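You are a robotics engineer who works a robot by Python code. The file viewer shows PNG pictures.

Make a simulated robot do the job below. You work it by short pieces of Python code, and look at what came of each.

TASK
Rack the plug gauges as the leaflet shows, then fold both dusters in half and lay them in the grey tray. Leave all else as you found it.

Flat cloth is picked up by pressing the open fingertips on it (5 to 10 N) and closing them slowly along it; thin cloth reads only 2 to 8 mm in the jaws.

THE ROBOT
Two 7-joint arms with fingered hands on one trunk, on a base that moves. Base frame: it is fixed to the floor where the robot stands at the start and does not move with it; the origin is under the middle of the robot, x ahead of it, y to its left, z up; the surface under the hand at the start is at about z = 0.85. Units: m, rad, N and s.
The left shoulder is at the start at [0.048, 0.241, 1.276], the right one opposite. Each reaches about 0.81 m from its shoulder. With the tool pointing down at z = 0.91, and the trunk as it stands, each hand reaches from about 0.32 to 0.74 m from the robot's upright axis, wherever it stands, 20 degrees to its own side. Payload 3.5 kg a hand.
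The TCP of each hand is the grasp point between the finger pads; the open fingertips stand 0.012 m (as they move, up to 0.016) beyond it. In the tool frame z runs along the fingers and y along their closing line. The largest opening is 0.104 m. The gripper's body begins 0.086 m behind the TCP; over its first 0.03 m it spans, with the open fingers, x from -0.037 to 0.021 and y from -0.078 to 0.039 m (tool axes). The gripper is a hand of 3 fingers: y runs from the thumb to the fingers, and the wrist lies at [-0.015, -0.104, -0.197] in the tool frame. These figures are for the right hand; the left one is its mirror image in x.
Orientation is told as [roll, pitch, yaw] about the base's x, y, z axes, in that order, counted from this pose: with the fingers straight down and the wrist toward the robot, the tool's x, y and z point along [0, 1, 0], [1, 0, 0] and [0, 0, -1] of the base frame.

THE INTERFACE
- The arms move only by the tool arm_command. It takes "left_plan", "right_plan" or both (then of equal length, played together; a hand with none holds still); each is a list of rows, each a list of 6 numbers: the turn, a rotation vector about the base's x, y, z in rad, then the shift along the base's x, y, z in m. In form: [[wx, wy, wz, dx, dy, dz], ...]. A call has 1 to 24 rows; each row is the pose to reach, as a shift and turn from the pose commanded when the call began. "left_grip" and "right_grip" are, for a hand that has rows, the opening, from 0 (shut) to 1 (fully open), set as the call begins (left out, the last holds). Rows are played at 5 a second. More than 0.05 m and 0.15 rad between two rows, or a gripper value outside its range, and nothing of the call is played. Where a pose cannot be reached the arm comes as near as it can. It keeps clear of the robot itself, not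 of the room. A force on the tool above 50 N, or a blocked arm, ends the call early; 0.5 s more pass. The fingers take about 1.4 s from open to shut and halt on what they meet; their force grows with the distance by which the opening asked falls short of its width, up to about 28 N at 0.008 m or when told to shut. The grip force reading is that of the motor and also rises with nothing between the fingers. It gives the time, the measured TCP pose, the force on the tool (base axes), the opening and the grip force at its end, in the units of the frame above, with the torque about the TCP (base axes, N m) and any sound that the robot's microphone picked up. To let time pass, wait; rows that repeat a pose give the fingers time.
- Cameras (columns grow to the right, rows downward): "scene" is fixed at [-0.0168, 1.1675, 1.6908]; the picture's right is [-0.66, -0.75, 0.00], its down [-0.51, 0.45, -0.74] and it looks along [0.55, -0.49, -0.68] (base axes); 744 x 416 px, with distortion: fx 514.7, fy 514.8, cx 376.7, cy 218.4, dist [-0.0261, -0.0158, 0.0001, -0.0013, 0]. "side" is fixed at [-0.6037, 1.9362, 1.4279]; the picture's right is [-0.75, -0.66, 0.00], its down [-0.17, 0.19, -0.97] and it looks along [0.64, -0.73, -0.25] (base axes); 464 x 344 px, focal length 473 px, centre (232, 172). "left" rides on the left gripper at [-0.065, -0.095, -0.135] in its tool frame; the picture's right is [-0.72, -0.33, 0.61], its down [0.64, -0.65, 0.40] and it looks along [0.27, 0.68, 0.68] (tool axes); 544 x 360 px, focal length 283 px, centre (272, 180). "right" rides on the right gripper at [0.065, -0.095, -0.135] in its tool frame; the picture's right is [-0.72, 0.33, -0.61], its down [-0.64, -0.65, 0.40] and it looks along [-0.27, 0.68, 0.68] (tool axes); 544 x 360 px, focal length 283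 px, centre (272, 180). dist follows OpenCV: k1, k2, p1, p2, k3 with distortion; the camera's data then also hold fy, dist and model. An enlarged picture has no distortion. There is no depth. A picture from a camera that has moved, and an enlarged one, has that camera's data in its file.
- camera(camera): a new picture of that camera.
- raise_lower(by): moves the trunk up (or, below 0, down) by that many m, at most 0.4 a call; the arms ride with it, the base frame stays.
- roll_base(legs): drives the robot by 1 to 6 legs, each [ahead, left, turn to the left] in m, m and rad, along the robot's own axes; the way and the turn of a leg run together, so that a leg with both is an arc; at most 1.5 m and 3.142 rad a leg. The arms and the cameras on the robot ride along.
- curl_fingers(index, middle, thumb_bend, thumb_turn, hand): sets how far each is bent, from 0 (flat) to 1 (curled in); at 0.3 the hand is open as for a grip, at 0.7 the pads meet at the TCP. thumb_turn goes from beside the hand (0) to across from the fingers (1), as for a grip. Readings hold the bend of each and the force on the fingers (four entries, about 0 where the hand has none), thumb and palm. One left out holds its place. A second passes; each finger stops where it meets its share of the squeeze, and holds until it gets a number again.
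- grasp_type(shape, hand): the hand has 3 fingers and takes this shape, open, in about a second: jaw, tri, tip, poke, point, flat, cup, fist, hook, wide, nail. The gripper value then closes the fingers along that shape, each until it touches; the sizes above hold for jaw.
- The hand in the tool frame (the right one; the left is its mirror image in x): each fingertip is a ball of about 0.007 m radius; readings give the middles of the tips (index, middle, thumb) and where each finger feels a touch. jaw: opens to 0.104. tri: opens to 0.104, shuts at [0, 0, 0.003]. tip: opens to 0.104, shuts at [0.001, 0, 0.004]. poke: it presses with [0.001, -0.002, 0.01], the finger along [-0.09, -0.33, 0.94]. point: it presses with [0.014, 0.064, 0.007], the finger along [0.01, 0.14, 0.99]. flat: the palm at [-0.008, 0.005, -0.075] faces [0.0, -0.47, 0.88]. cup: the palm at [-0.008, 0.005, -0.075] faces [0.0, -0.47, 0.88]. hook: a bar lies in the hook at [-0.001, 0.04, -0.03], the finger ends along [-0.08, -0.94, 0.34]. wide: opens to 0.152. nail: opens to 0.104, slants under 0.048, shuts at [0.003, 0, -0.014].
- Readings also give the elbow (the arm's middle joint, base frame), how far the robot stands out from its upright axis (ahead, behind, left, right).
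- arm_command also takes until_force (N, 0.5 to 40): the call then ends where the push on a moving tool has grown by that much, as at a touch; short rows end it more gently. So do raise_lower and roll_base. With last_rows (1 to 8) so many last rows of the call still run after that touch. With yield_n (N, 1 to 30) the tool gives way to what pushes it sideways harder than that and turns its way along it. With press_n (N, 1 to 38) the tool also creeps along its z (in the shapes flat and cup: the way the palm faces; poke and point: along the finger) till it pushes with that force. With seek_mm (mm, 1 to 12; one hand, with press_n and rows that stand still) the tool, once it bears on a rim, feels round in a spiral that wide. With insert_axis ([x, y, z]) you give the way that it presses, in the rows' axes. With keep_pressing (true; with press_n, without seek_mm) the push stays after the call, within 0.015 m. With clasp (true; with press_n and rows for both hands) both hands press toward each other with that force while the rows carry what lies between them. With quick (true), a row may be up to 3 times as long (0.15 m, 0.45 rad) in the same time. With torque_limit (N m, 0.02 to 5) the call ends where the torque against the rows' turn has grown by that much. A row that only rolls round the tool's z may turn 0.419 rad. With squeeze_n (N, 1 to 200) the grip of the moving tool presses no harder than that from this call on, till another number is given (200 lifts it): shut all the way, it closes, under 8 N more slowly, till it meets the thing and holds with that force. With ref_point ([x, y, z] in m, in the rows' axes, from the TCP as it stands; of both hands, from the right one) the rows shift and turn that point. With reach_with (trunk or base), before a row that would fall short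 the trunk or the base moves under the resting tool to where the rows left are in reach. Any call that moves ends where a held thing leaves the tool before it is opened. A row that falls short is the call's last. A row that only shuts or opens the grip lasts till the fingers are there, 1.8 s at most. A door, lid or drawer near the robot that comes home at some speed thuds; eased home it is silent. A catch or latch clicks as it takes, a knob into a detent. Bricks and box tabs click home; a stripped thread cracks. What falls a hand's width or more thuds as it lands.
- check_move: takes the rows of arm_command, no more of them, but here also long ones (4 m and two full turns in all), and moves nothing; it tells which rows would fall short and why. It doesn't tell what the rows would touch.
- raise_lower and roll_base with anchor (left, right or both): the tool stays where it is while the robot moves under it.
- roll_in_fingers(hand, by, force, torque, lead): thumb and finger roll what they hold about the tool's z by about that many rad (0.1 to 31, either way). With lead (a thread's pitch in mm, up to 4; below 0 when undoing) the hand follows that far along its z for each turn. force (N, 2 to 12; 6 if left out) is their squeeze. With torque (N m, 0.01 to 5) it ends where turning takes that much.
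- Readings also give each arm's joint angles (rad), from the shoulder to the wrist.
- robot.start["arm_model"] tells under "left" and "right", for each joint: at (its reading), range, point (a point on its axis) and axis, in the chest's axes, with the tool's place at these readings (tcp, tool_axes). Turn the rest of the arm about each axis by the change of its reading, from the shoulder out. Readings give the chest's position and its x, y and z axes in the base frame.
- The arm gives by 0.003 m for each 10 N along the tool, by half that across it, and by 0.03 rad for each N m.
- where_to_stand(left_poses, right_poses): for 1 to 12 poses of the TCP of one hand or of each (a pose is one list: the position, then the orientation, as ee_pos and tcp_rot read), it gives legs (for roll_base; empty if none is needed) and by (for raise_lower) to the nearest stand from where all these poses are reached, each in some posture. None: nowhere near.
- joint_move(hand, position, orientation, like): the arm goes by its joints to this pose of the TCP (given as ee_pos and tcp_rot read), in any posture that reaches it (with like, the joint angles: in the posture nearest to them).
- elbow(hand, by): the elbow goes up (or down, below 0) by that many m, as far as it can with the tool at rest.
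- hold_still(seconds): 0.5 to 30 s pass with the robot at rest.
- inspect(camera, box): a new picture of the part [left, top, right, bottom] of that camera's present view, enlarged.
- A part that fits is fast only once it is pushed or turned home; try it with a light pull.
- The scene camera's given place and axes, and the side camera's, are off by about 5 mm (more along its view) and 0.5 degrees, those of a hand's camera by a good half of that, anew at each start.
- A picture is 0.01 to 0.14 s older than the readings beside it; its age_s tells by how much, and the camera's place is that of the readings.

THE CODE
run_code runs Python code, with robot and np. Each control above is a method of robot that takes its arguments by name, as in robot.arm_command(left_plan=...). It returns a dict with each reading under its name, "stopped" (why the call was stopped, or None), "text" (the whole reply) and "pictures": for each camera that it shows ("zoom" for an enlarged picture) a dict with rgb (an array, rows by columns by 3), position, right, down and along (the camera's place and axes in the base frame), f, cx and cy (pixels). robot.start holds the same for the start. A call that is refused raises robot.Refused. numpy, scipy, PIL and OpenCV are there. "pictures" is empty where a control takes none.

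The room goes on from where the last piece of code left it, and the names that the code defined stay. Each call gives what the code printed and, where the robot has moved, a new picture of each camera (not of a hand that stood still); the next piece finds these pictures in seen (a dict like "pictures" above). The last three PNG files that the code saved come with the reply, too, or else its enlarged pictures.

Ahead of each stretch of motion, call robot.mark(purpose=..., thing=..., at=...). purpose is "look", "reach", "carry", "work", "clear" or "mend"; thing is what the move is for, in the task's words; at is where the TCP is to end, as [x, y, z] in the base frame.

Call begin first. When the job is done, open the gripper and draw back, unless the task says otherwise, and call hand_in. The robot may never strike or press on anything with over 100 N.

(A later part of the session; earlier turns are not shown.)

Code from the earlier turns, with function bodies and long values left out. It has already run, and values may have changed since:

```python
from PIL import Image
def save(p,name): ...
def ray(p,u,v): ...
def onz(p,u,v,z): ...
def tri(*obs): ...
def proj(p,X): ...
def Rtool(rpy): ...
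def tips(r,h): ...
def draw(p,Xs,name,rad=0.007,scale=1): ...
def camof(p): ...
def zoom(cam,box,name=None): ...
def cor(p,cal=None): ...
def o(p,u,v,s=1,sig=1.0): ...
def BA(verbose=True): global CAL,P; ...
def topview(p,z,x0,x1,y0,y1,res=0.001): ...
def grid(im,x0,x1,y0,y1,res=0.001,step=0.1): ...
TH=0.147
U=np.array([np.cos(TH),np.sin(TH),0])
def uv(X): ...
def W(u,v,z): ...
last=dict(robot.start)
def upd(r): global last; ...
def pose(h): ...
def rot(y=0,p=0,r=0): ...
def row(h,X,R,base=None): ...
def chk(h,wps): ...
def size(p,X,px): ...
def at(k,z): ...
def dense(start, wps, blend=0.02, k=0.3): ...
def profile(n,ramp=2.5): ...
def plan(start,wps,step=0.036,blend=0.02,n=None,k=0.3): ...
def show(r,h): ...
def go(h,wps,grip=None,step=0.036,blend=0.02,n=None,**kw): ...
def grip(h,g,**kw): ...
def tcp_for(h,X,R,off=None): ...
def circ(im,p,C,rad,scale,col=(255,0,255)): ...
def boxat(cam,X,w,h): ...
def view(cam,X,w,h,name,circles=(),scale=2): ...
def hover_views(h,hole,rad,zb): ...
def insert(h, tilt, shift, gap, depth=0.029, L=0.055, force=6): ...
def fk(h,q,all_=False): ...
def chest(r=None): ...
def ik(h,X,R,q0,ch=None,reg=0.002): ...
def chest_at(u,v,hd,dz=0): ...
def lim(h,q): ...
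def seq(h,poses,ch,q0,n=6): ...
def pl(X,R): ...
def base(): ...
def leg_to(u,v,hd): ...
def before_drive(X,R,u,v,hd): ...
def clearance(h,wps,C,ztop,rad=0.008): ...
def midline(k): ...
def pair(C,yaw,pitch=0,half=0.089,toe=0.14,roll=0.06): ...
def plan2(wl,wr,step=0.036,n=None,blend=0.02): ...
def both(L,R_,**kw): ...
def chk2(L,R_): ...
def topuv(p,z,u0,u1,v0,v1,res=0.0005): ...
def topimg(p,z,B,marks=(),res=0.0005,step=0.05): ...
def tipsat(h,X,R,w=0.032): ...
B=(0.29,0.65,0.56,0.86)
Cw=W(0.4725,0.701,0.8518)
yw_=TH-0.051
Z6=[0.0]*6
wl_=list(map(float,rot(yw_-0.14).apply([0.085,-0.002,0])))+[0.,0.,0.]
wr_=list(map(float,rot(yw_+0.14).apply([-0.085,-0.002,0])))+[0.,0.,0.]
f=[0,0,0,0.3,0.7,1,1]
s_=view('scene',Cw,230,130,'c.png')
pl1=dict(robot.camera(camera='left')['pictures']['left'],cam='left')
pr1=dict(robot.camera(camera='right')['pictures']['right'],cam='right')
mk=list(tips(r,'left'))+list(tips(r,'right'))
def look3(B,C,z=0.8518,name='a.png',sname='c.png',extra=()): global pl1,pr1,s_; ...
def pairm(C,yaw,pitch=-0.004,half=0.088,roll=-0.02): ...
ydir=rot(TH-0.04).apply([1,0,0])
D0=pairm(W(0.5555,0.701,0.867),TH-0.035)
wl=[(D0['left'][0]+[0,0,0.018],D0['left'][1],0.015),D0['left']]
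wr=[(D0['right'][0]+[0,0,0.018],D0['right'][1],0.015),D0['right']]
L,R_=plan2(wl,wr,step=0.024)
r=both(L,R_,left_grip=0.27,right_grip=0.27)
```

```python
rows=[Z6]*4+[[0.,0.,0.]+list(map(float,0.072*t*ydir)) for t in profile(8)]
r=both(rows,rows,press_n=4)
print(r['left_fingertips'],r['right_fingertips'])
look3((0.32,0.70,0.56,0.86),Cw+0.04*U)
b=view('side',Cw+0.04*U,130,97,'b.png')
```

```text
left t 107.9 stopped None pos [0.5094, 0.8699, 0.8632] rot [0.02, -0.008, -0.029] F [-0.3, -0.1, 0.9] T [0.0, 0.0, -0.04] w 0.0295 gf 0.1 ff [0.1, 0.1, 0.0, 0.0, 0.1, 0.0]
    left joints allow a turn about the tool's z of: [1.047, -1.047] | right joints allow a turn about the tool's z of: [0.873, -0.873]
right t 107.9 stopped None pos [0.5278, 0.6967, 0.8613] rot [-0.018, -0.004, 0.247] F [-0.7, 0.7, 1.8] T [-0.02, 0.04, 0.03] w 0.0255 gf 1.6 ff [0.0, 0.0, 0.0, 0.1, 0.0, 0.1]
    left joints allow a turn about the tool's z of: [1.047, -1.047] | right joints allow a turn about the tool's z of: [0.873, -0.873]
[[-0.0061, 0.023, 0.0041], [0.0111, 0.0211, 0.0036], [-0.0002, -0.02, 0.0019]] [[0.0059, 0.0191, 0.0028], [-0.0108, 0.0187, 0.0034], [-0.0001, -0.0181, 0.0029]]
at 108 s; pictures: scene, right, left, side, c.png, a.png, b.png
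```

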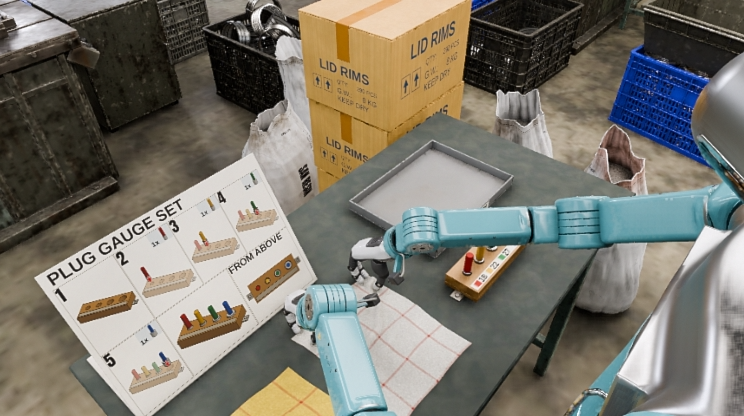

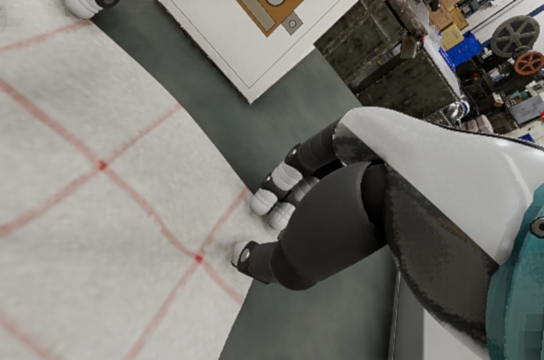

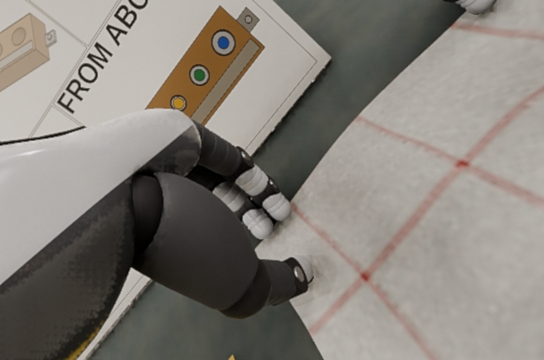

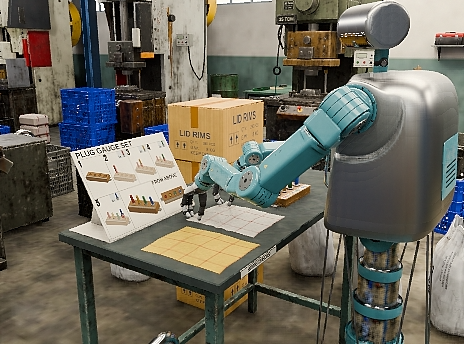

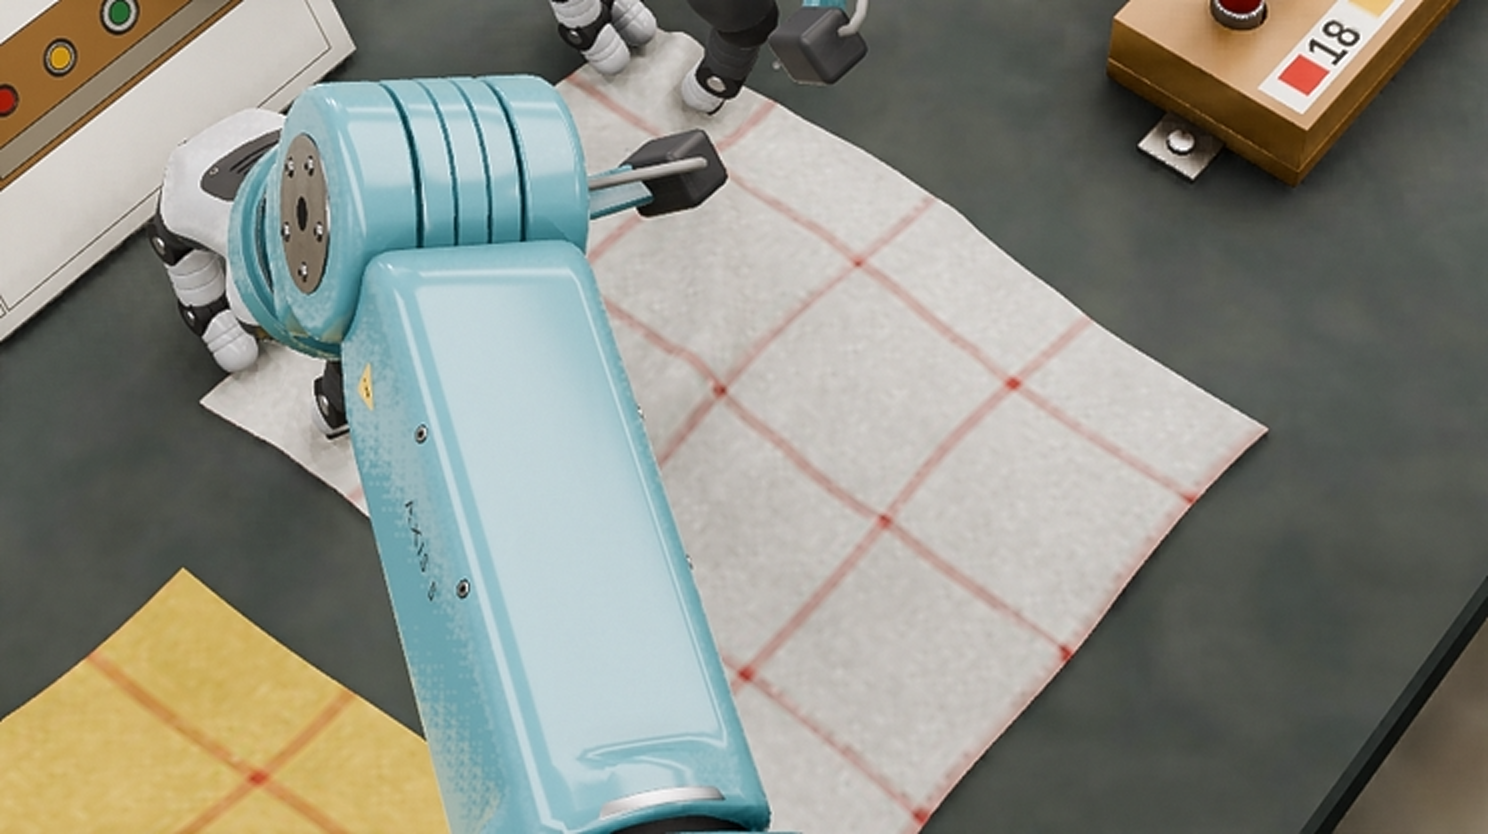

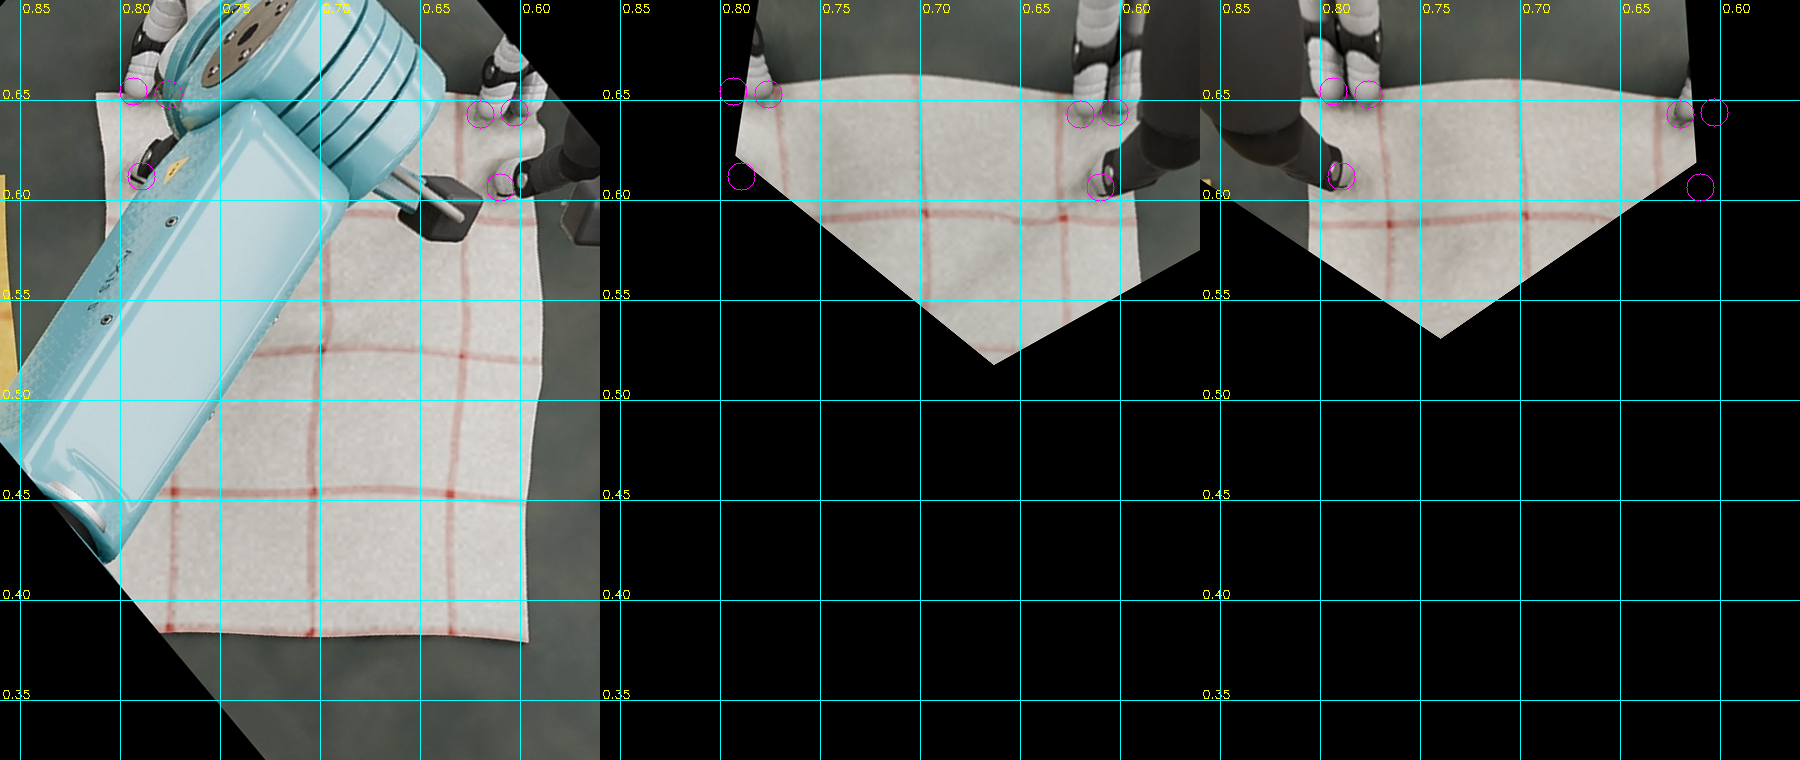

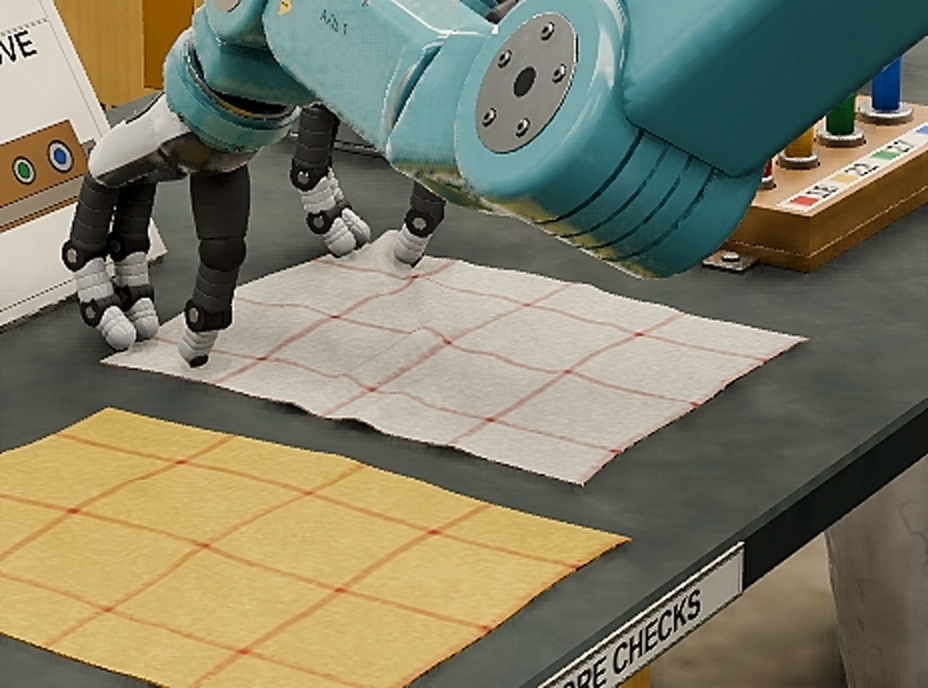

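```python
for n,u,v in [('FL',101,361),('NL',584,485),('NR',809,339),('mL',330,416),('mR',570,288),('m1',372,389),('m2',449,342),('m3',528,304)]: print(n,uv(onz(cor(b),u/2,v/2,0.8518)))
Cw=W(0.521,0.700,0.8518);yw_=TH-0.012
pp=pairm(np.r_[Cw[:2],0.869],yw_)
XL,RL=pose('left');XR,RR=pose('right')
wl=[(XL+[0,0,0.028],RL,0.014),(pp['left'][0]+[0,0,0.022],pp['left'][1],0.016),pp['left']];wr=[(XR+[0,0,0.029],RR,0.014),(pp['right'][0]+[0,0,0.022],pp['right'][1],0.016),pp['right']]
L,R_=plan2(wl,wr,step=0.024);print(chk2(L,R_))
robot.mark(purpose='reach',thing='white duster',at=list(map(float,pp['right'][0])))
r=both(L,R_,left_grip=0.33,right_grip=0.33)
look3((0.32,0.70,0.56,0.86),Cw)
```

```text
FL [0.6539 0.8118 0.8518]
NL [0.3786 0.8172 0.8518]
NR [0.379  0.5966 0.8518]
mL [0.5195 0.8106 0.8518]
mR [0.5169 0.5959 0.8518]
m1 [0.5224 0.7711 0.8518]
m2 [0.5262 0.6973 0.8518]
m3 [0.5224 0.6286 0.8518]
every row is in reach
left t 110.3 stopped None pos [0.4001, 0.8568, 0.8665] rot [0.017, -0.001, -0.009] F [-0.8, -1.0, -0.2] T [-0.02, -0.03, -0.01] w 0.0337 gf 0.1 ff [0.0, 0.0, 0.1, 0.0, 0.0, 0.1]
    left joints allow a turn about the tool's z of: [2.094, -2.094] | right joints allow a turn about the tool's z of: [1.92, -2.094]
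right t 110.3 stopped None pos [0.4248, 0.6797, 0.8703] rot [-0.022, -0.006, 0.274] F [0.1, -0.2, -0.1] T [0.0, -0.01, -0.01] w 0.0337 gf 0.1 ff [0.0, 0.0, 0.0, 0.0, 0.0, 0.0]
    left joints allow a turn about the tool's z of: [2.094, -2.094] | right joints allow a turn about the tool's z of: [1.92, -2.094]
at 110 s; pictures: scene, right, left, side, c.png, a.png
```

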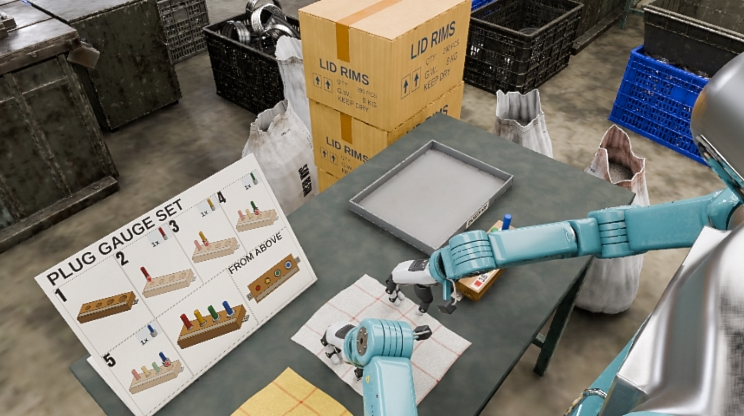

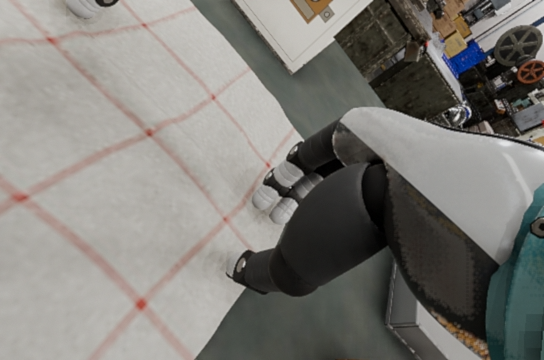

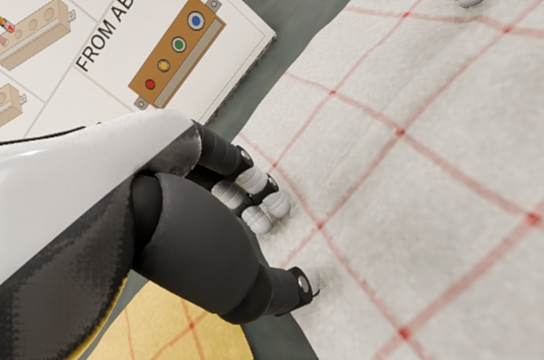

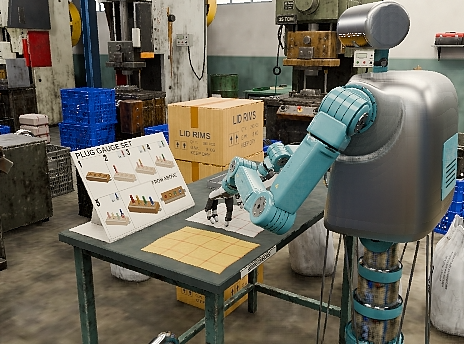

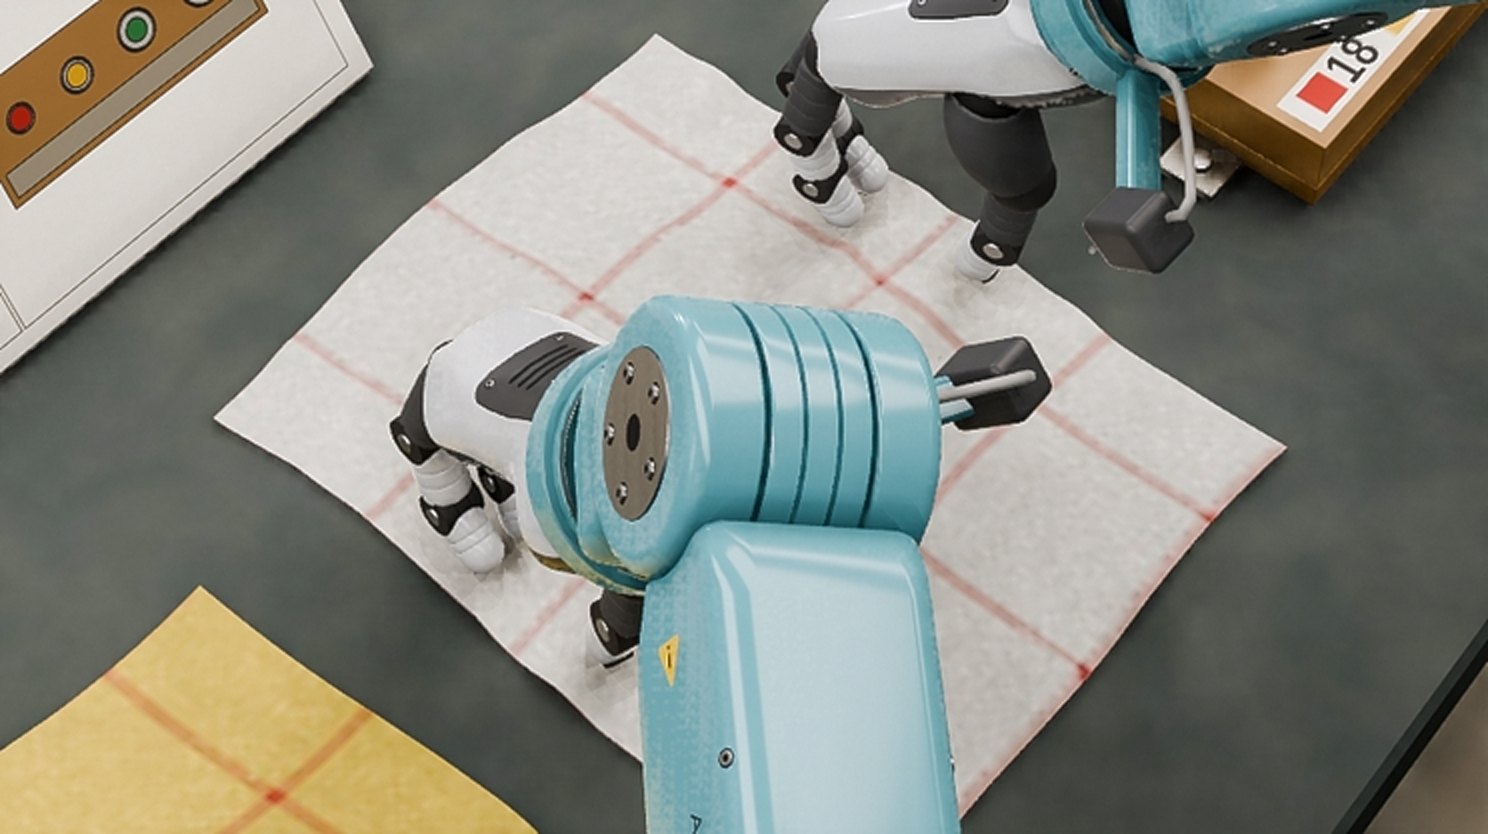

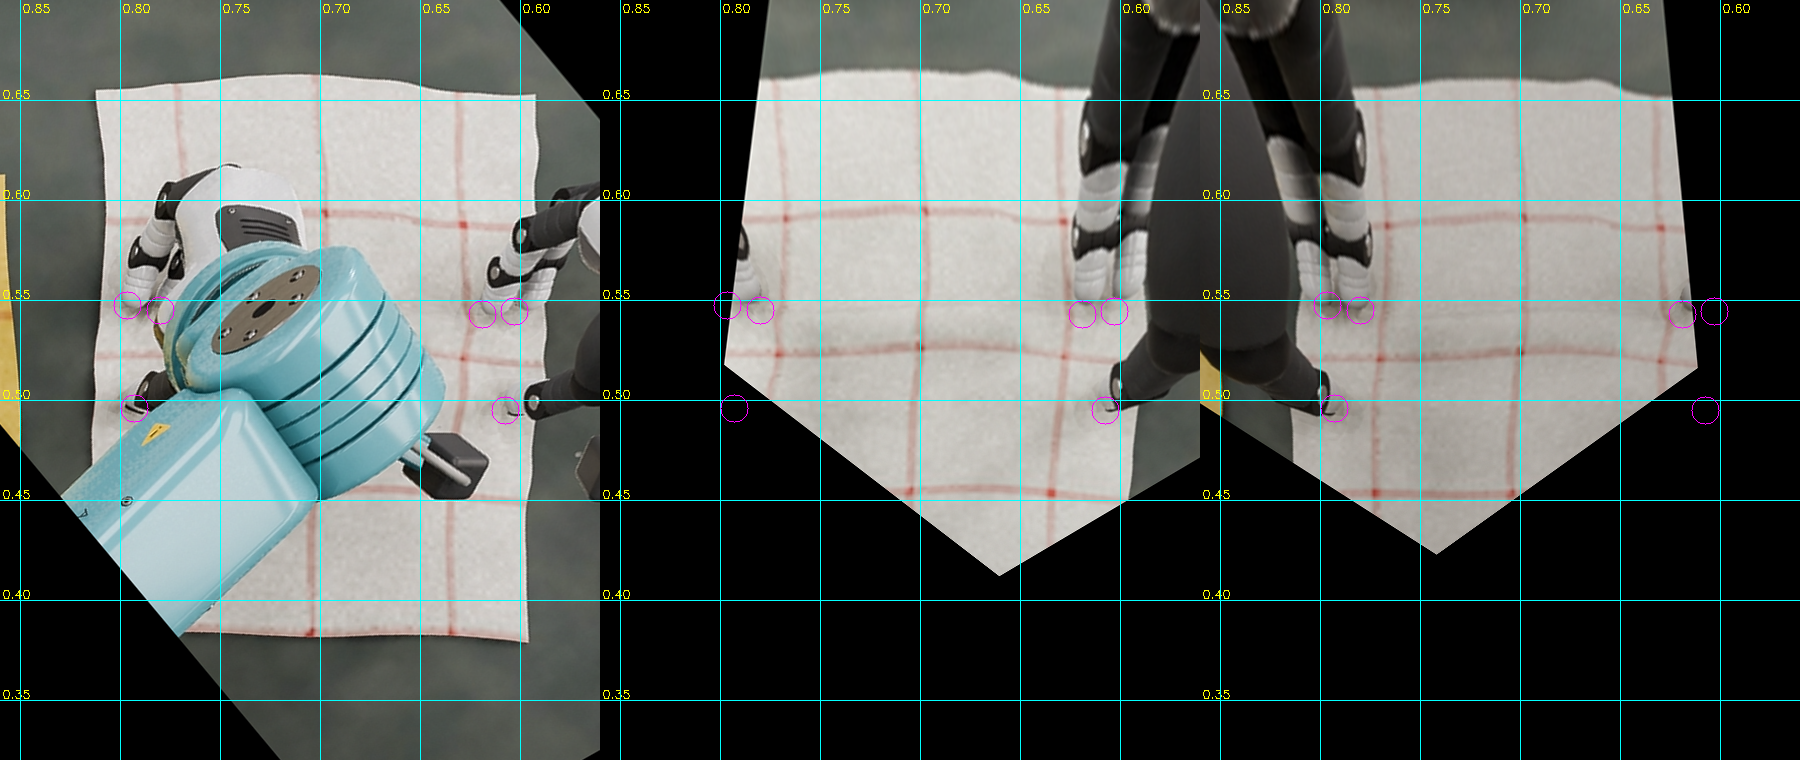

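```python
robot.mark(purpose='work',thing='white duster',at=list(map(float,pp['right'][0]-[0,0,0.006])))
r=both([Z6]*5,[Z6]*5,press_n=6)
if max(abs(r['left_wrist_torque'][1]),abs(r['right_wrist_torque'][1]))<0.11 and min(r['left_wrist_force'][2],r['right_wrist_force'][2])>4:
    r=both([Z6]*6,[Z6]*6,press_n=6,left_grip=0.0,right_grip=0.0)
print(r['left_fingertips'],r['right_fingertips'])
look3((0.32,0.70,0.56,0.86),Cw)
```

```text
left t 111.9 stopped None pos [0.4016, 0.8575, 0.8623] rot [0.021, -0.002, 0.0] F [-0.8, 1.8, 5.1] T [0.02, -0.03, 0.01] w 0.0346 gf 0.1 ff [0.0, 0.0, 0.0, 0.0, 0.5, 0.1]
    left joints allow a turn about the tool's z of: [2.094, -2.094] | right joints allow a turn about the tool's z of: [1.745, -1.92]
right t 111.9 stopped None pos [0.4242, 0.6807, 0.8629] rot [-0.022, -0.006, 0.274] F [0.0, -1.1, 6.3] T [-0.05, 0.15, -0.01] w 0.0355 gf 0.1 ff [0.0, 0.0, 0.0, 0.1, 0.3, 0.0]
    left joints allow a turn about the tool's z of: [2.094, -2.094] | right joints allow a turn about the tool's z of: [1.745, -1.92]
[[-0.0059, 0.0247, 0.0042], [0.01, 0.0241, 0.0035], [0.0005, -0.0264, 0.0029]] [[0.0058, 0.024, 0.0045], [-0.0106, 0.0235, 0.0041], [0.0005, -0.0252, 0.0035]]
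at 112 s; pictures: scene, right, left, side, c.png, a.png
```

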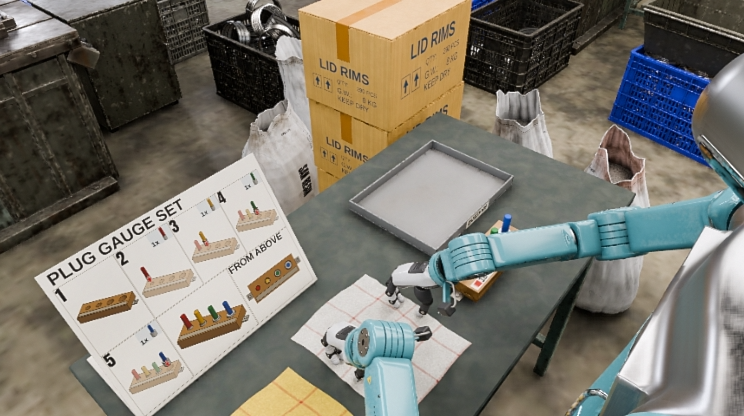

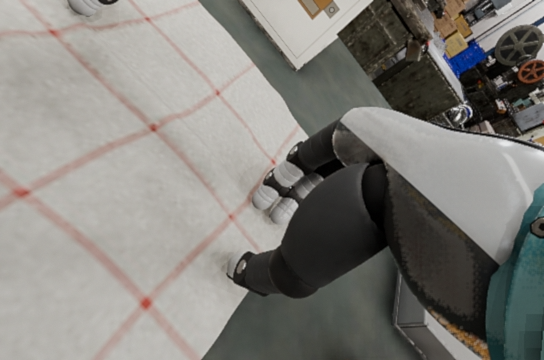

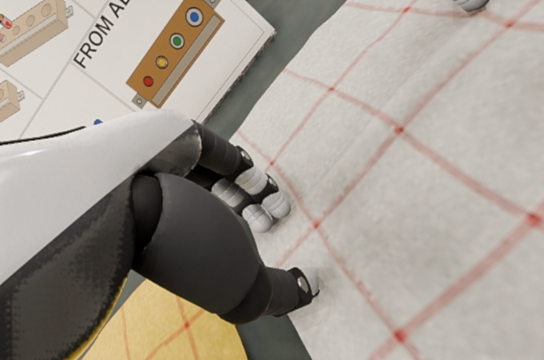

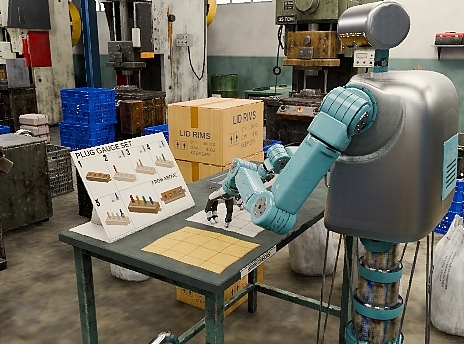

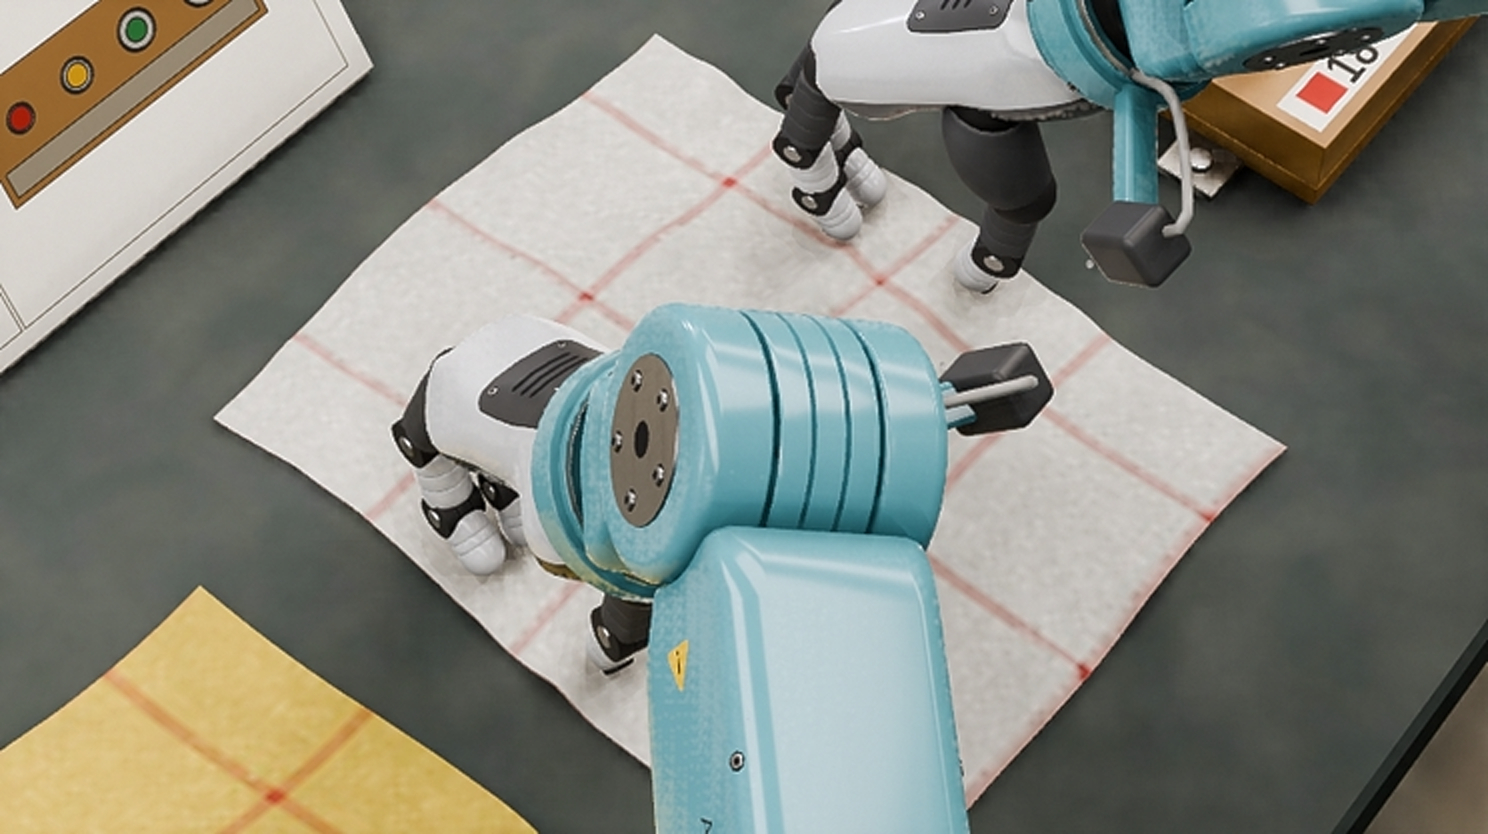

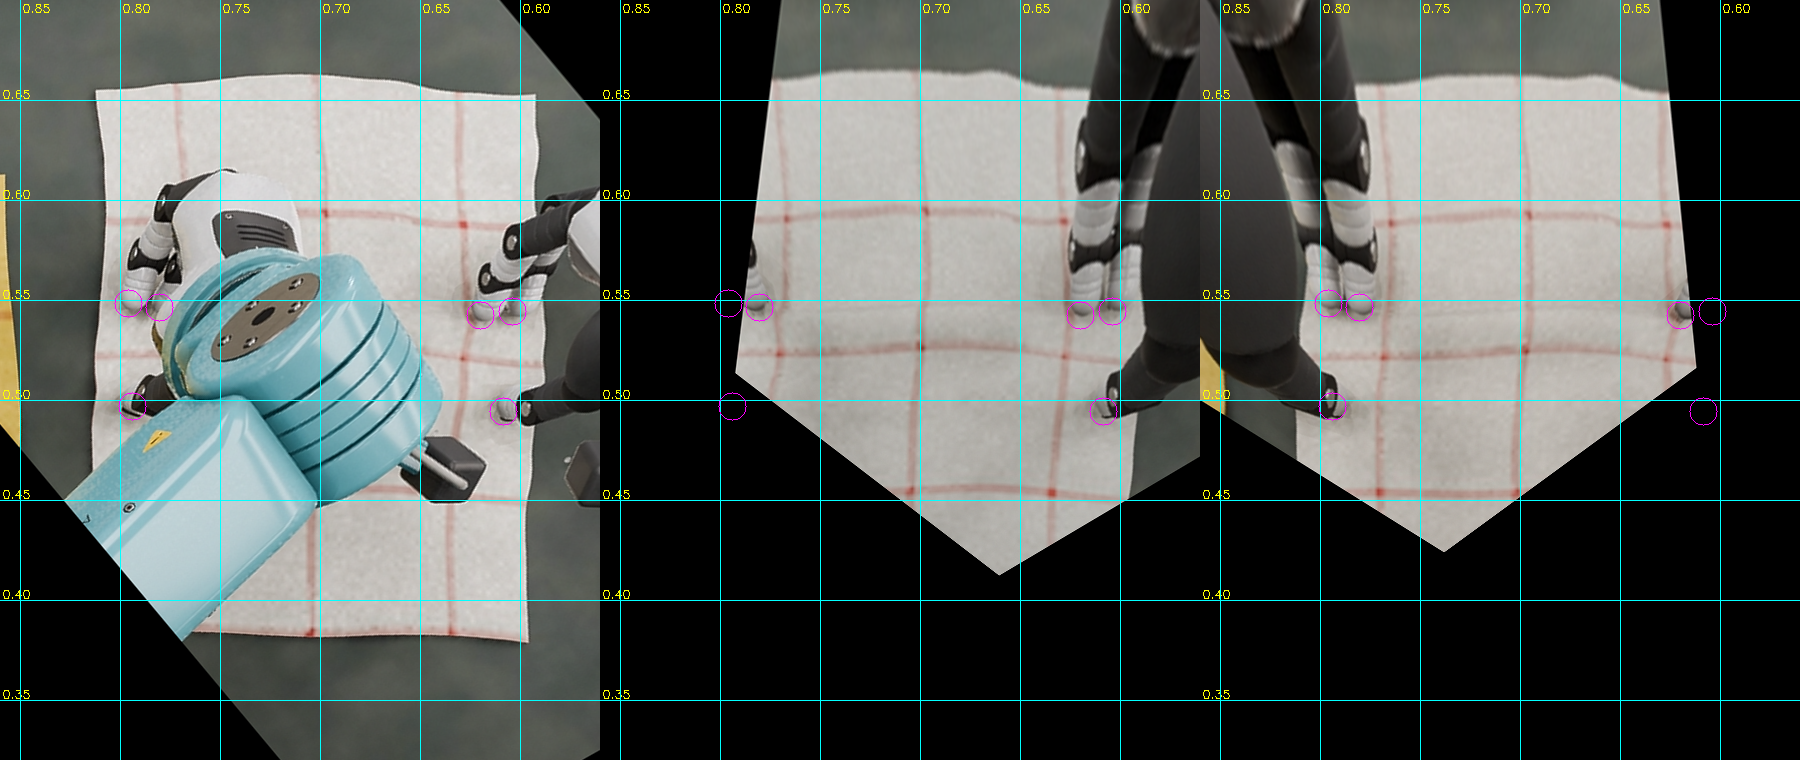

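```python
wr_=list(map(float,rot(yw_+0.14).apply([0,0.009,0])))+[0.,0.,0.];wl_=list(map(float,rot(yw_-0.14).apply([0,-0.003,0])))+[0.,0.,0.]
r=both([wl_]*6,[wr_]*6,press_n=6,left_grip=0.0,right_grip=0.0,squeeze_n=200)
print(r['left_fingertips'],r['right_fingertips'])
look3((0.32,0.70,0.56,0.86),Cw)
b=view('side',Cw,110,82,'b.png')
```

```text
left t 113.6 stopped None pos [0.3985, 0.8549, 0.8627] rot [0.021, 0.002, -0.001] F [-5.2, -0.8, 8.7] T [0.0, 0.22, 0.01] w 0.0028 gf 4.5 ff [0.1, 0.1, 0.1, 0.0, 5.2, 0.1]
    left joints allow a turn about the tool's z of: [2.094, -2.094] | right joints allow a turn about the tool's z of: [1.745, -1.92]
right t 113.6 stopped None pos [0.4265, 0.6822, 0.8641] rot [-0.016, -0.003, 0.278] F [4.3, 1.5, 6.1] T [-0.06, -0.05, 0.0] w 0.0 gf 0.2 ff [0.0, 0.1, 0.0, 0.0, 0.1, 0.0]
    left joints allow a turn about the tool's z of: [2.094, -2.094] | right joints allow a turn about the tool's z of: [1.745, -1.92]
[[-0.0064, 0.0227, 0.004], [0.011, 0.001, 0.004], [0.0014, -0.0119, 0.0048]] [[0.0065, 0.0153, 0.0037], [-0.0112, 0.0029, 0.0052], [-0.0001, -0.0074, 0.0022]]
at 115 s; pictures: scene, right, left, side, c.png, a.png, b.png
```

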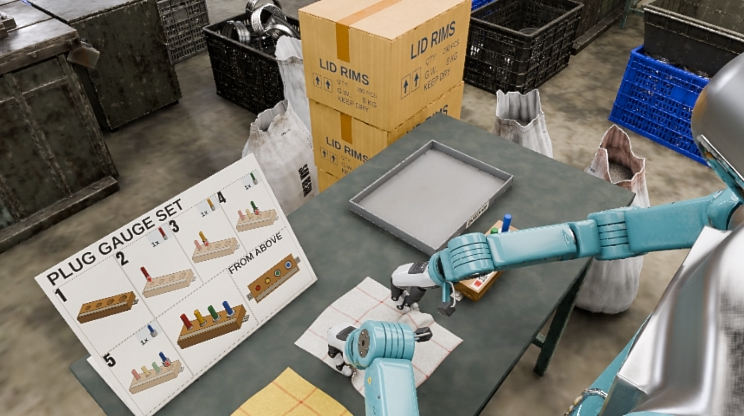

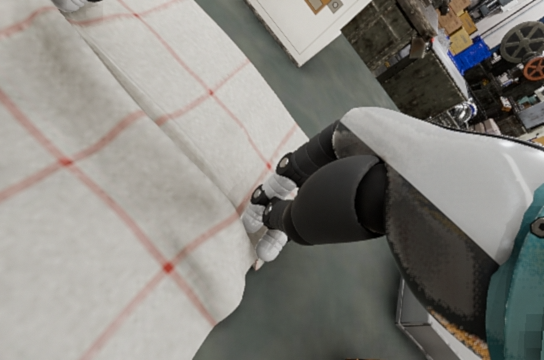

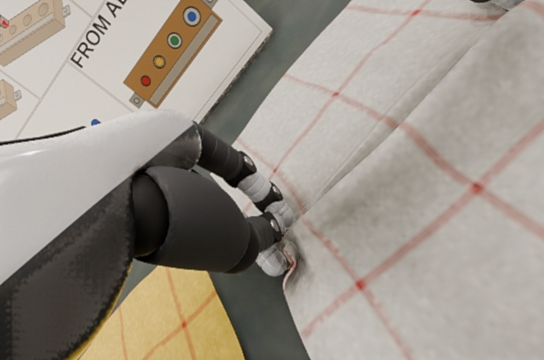

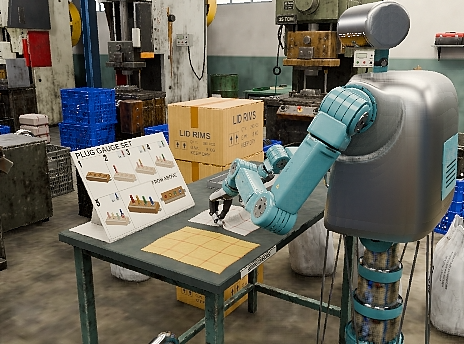

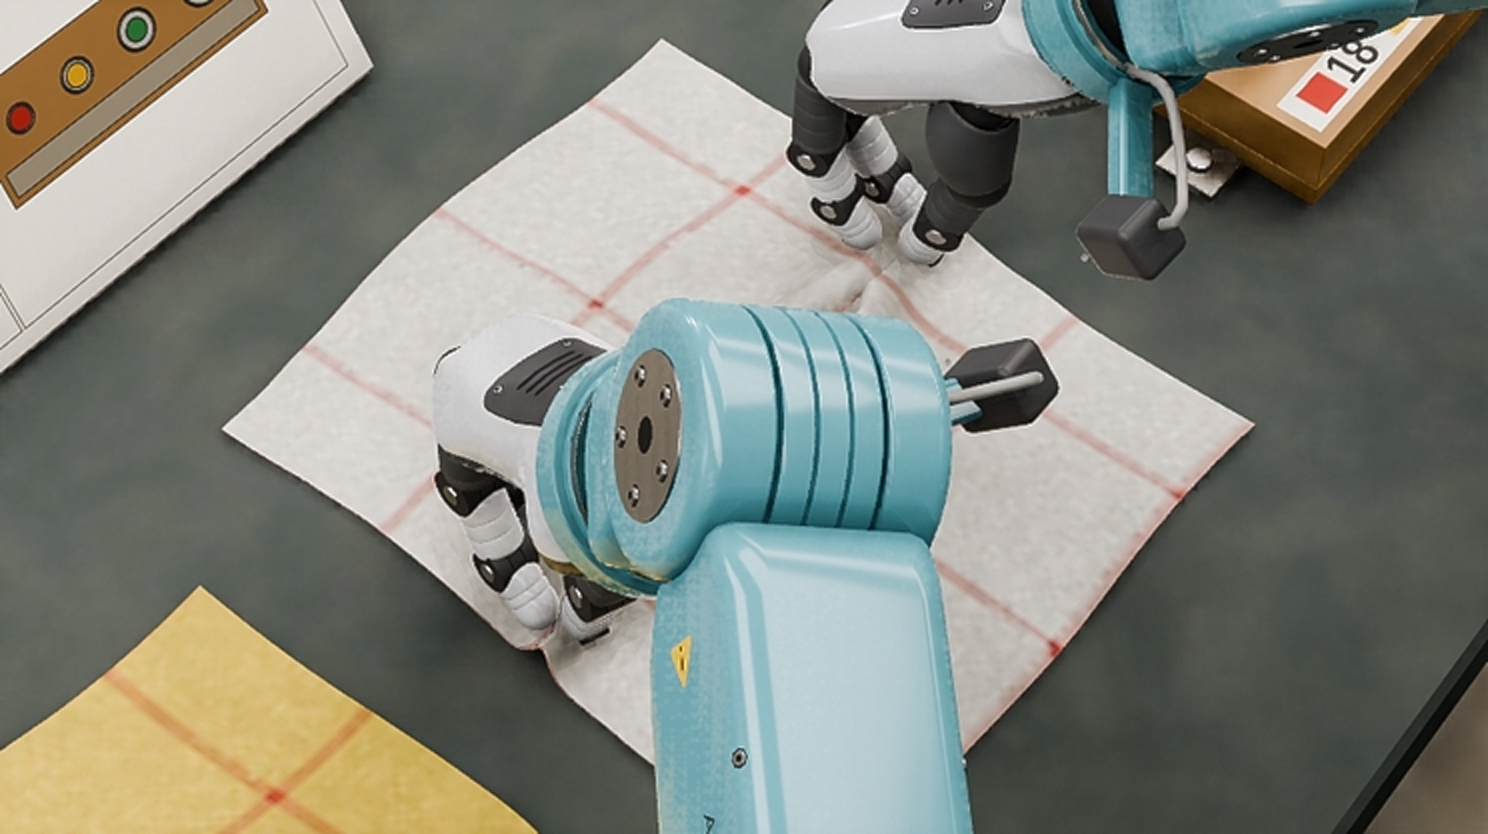

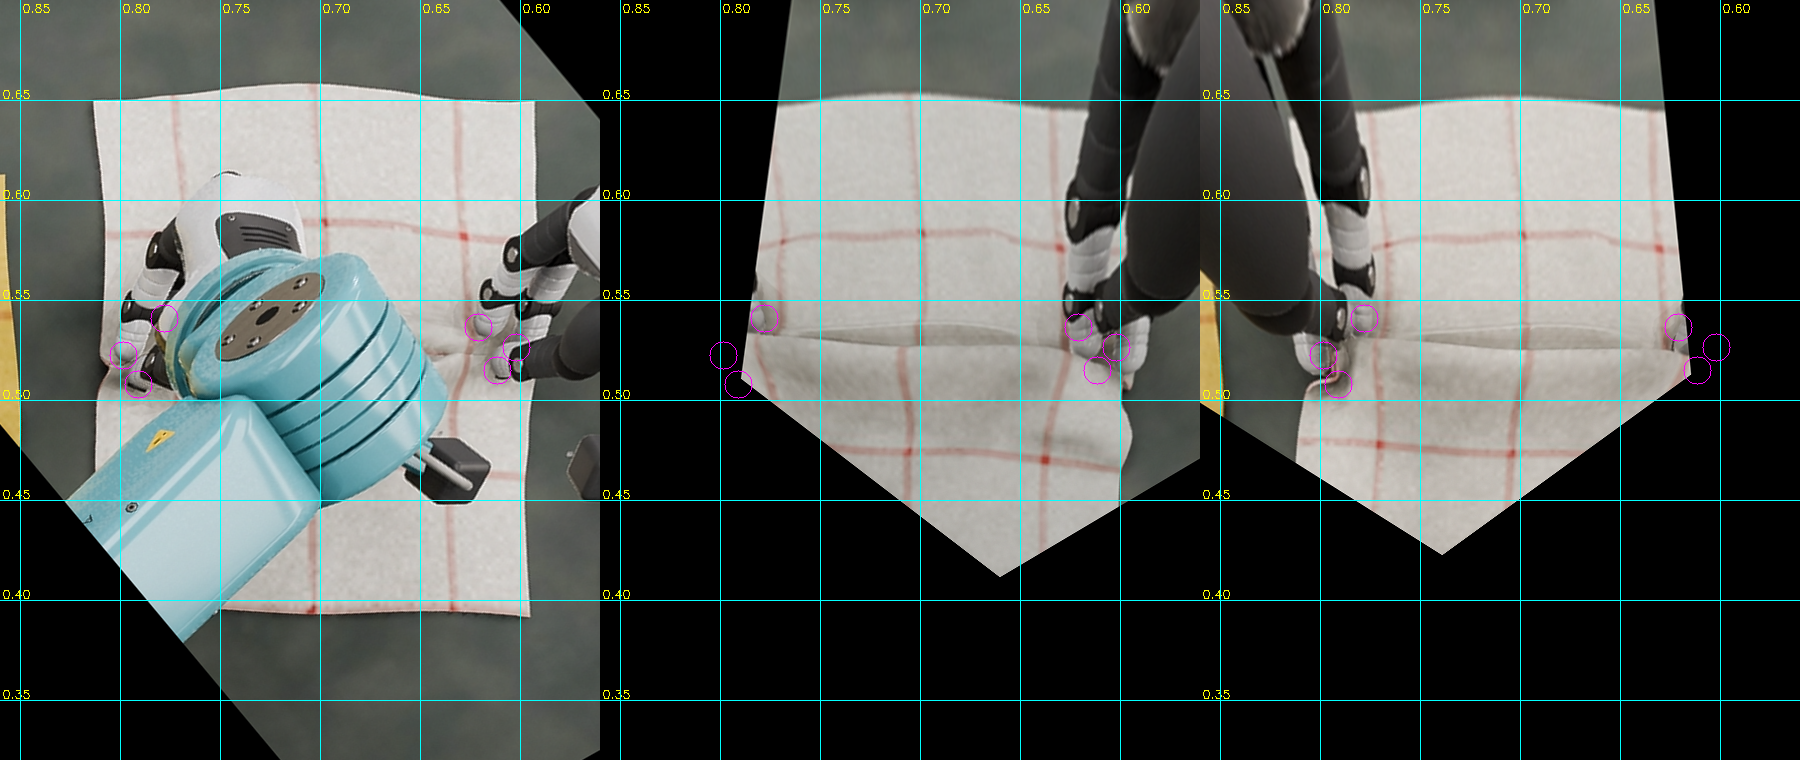

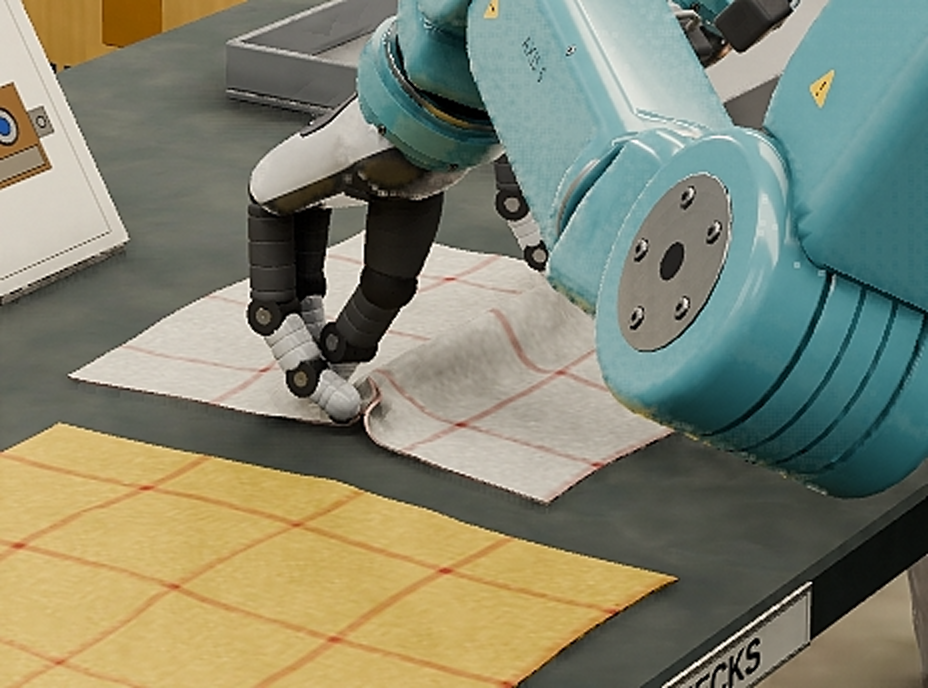

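```python
r=robot.camera(camera='left');print(r['text'])
zl_=view('left',pose('left')[0],170,113,'a.png');zr_=view('right',pose('right')[0],170,113,'b.png');s_=view('scene',Cw,180,101,'c.png')
```

```text
taken
at 119 s; pictures: a.png, b.png, c.png
```

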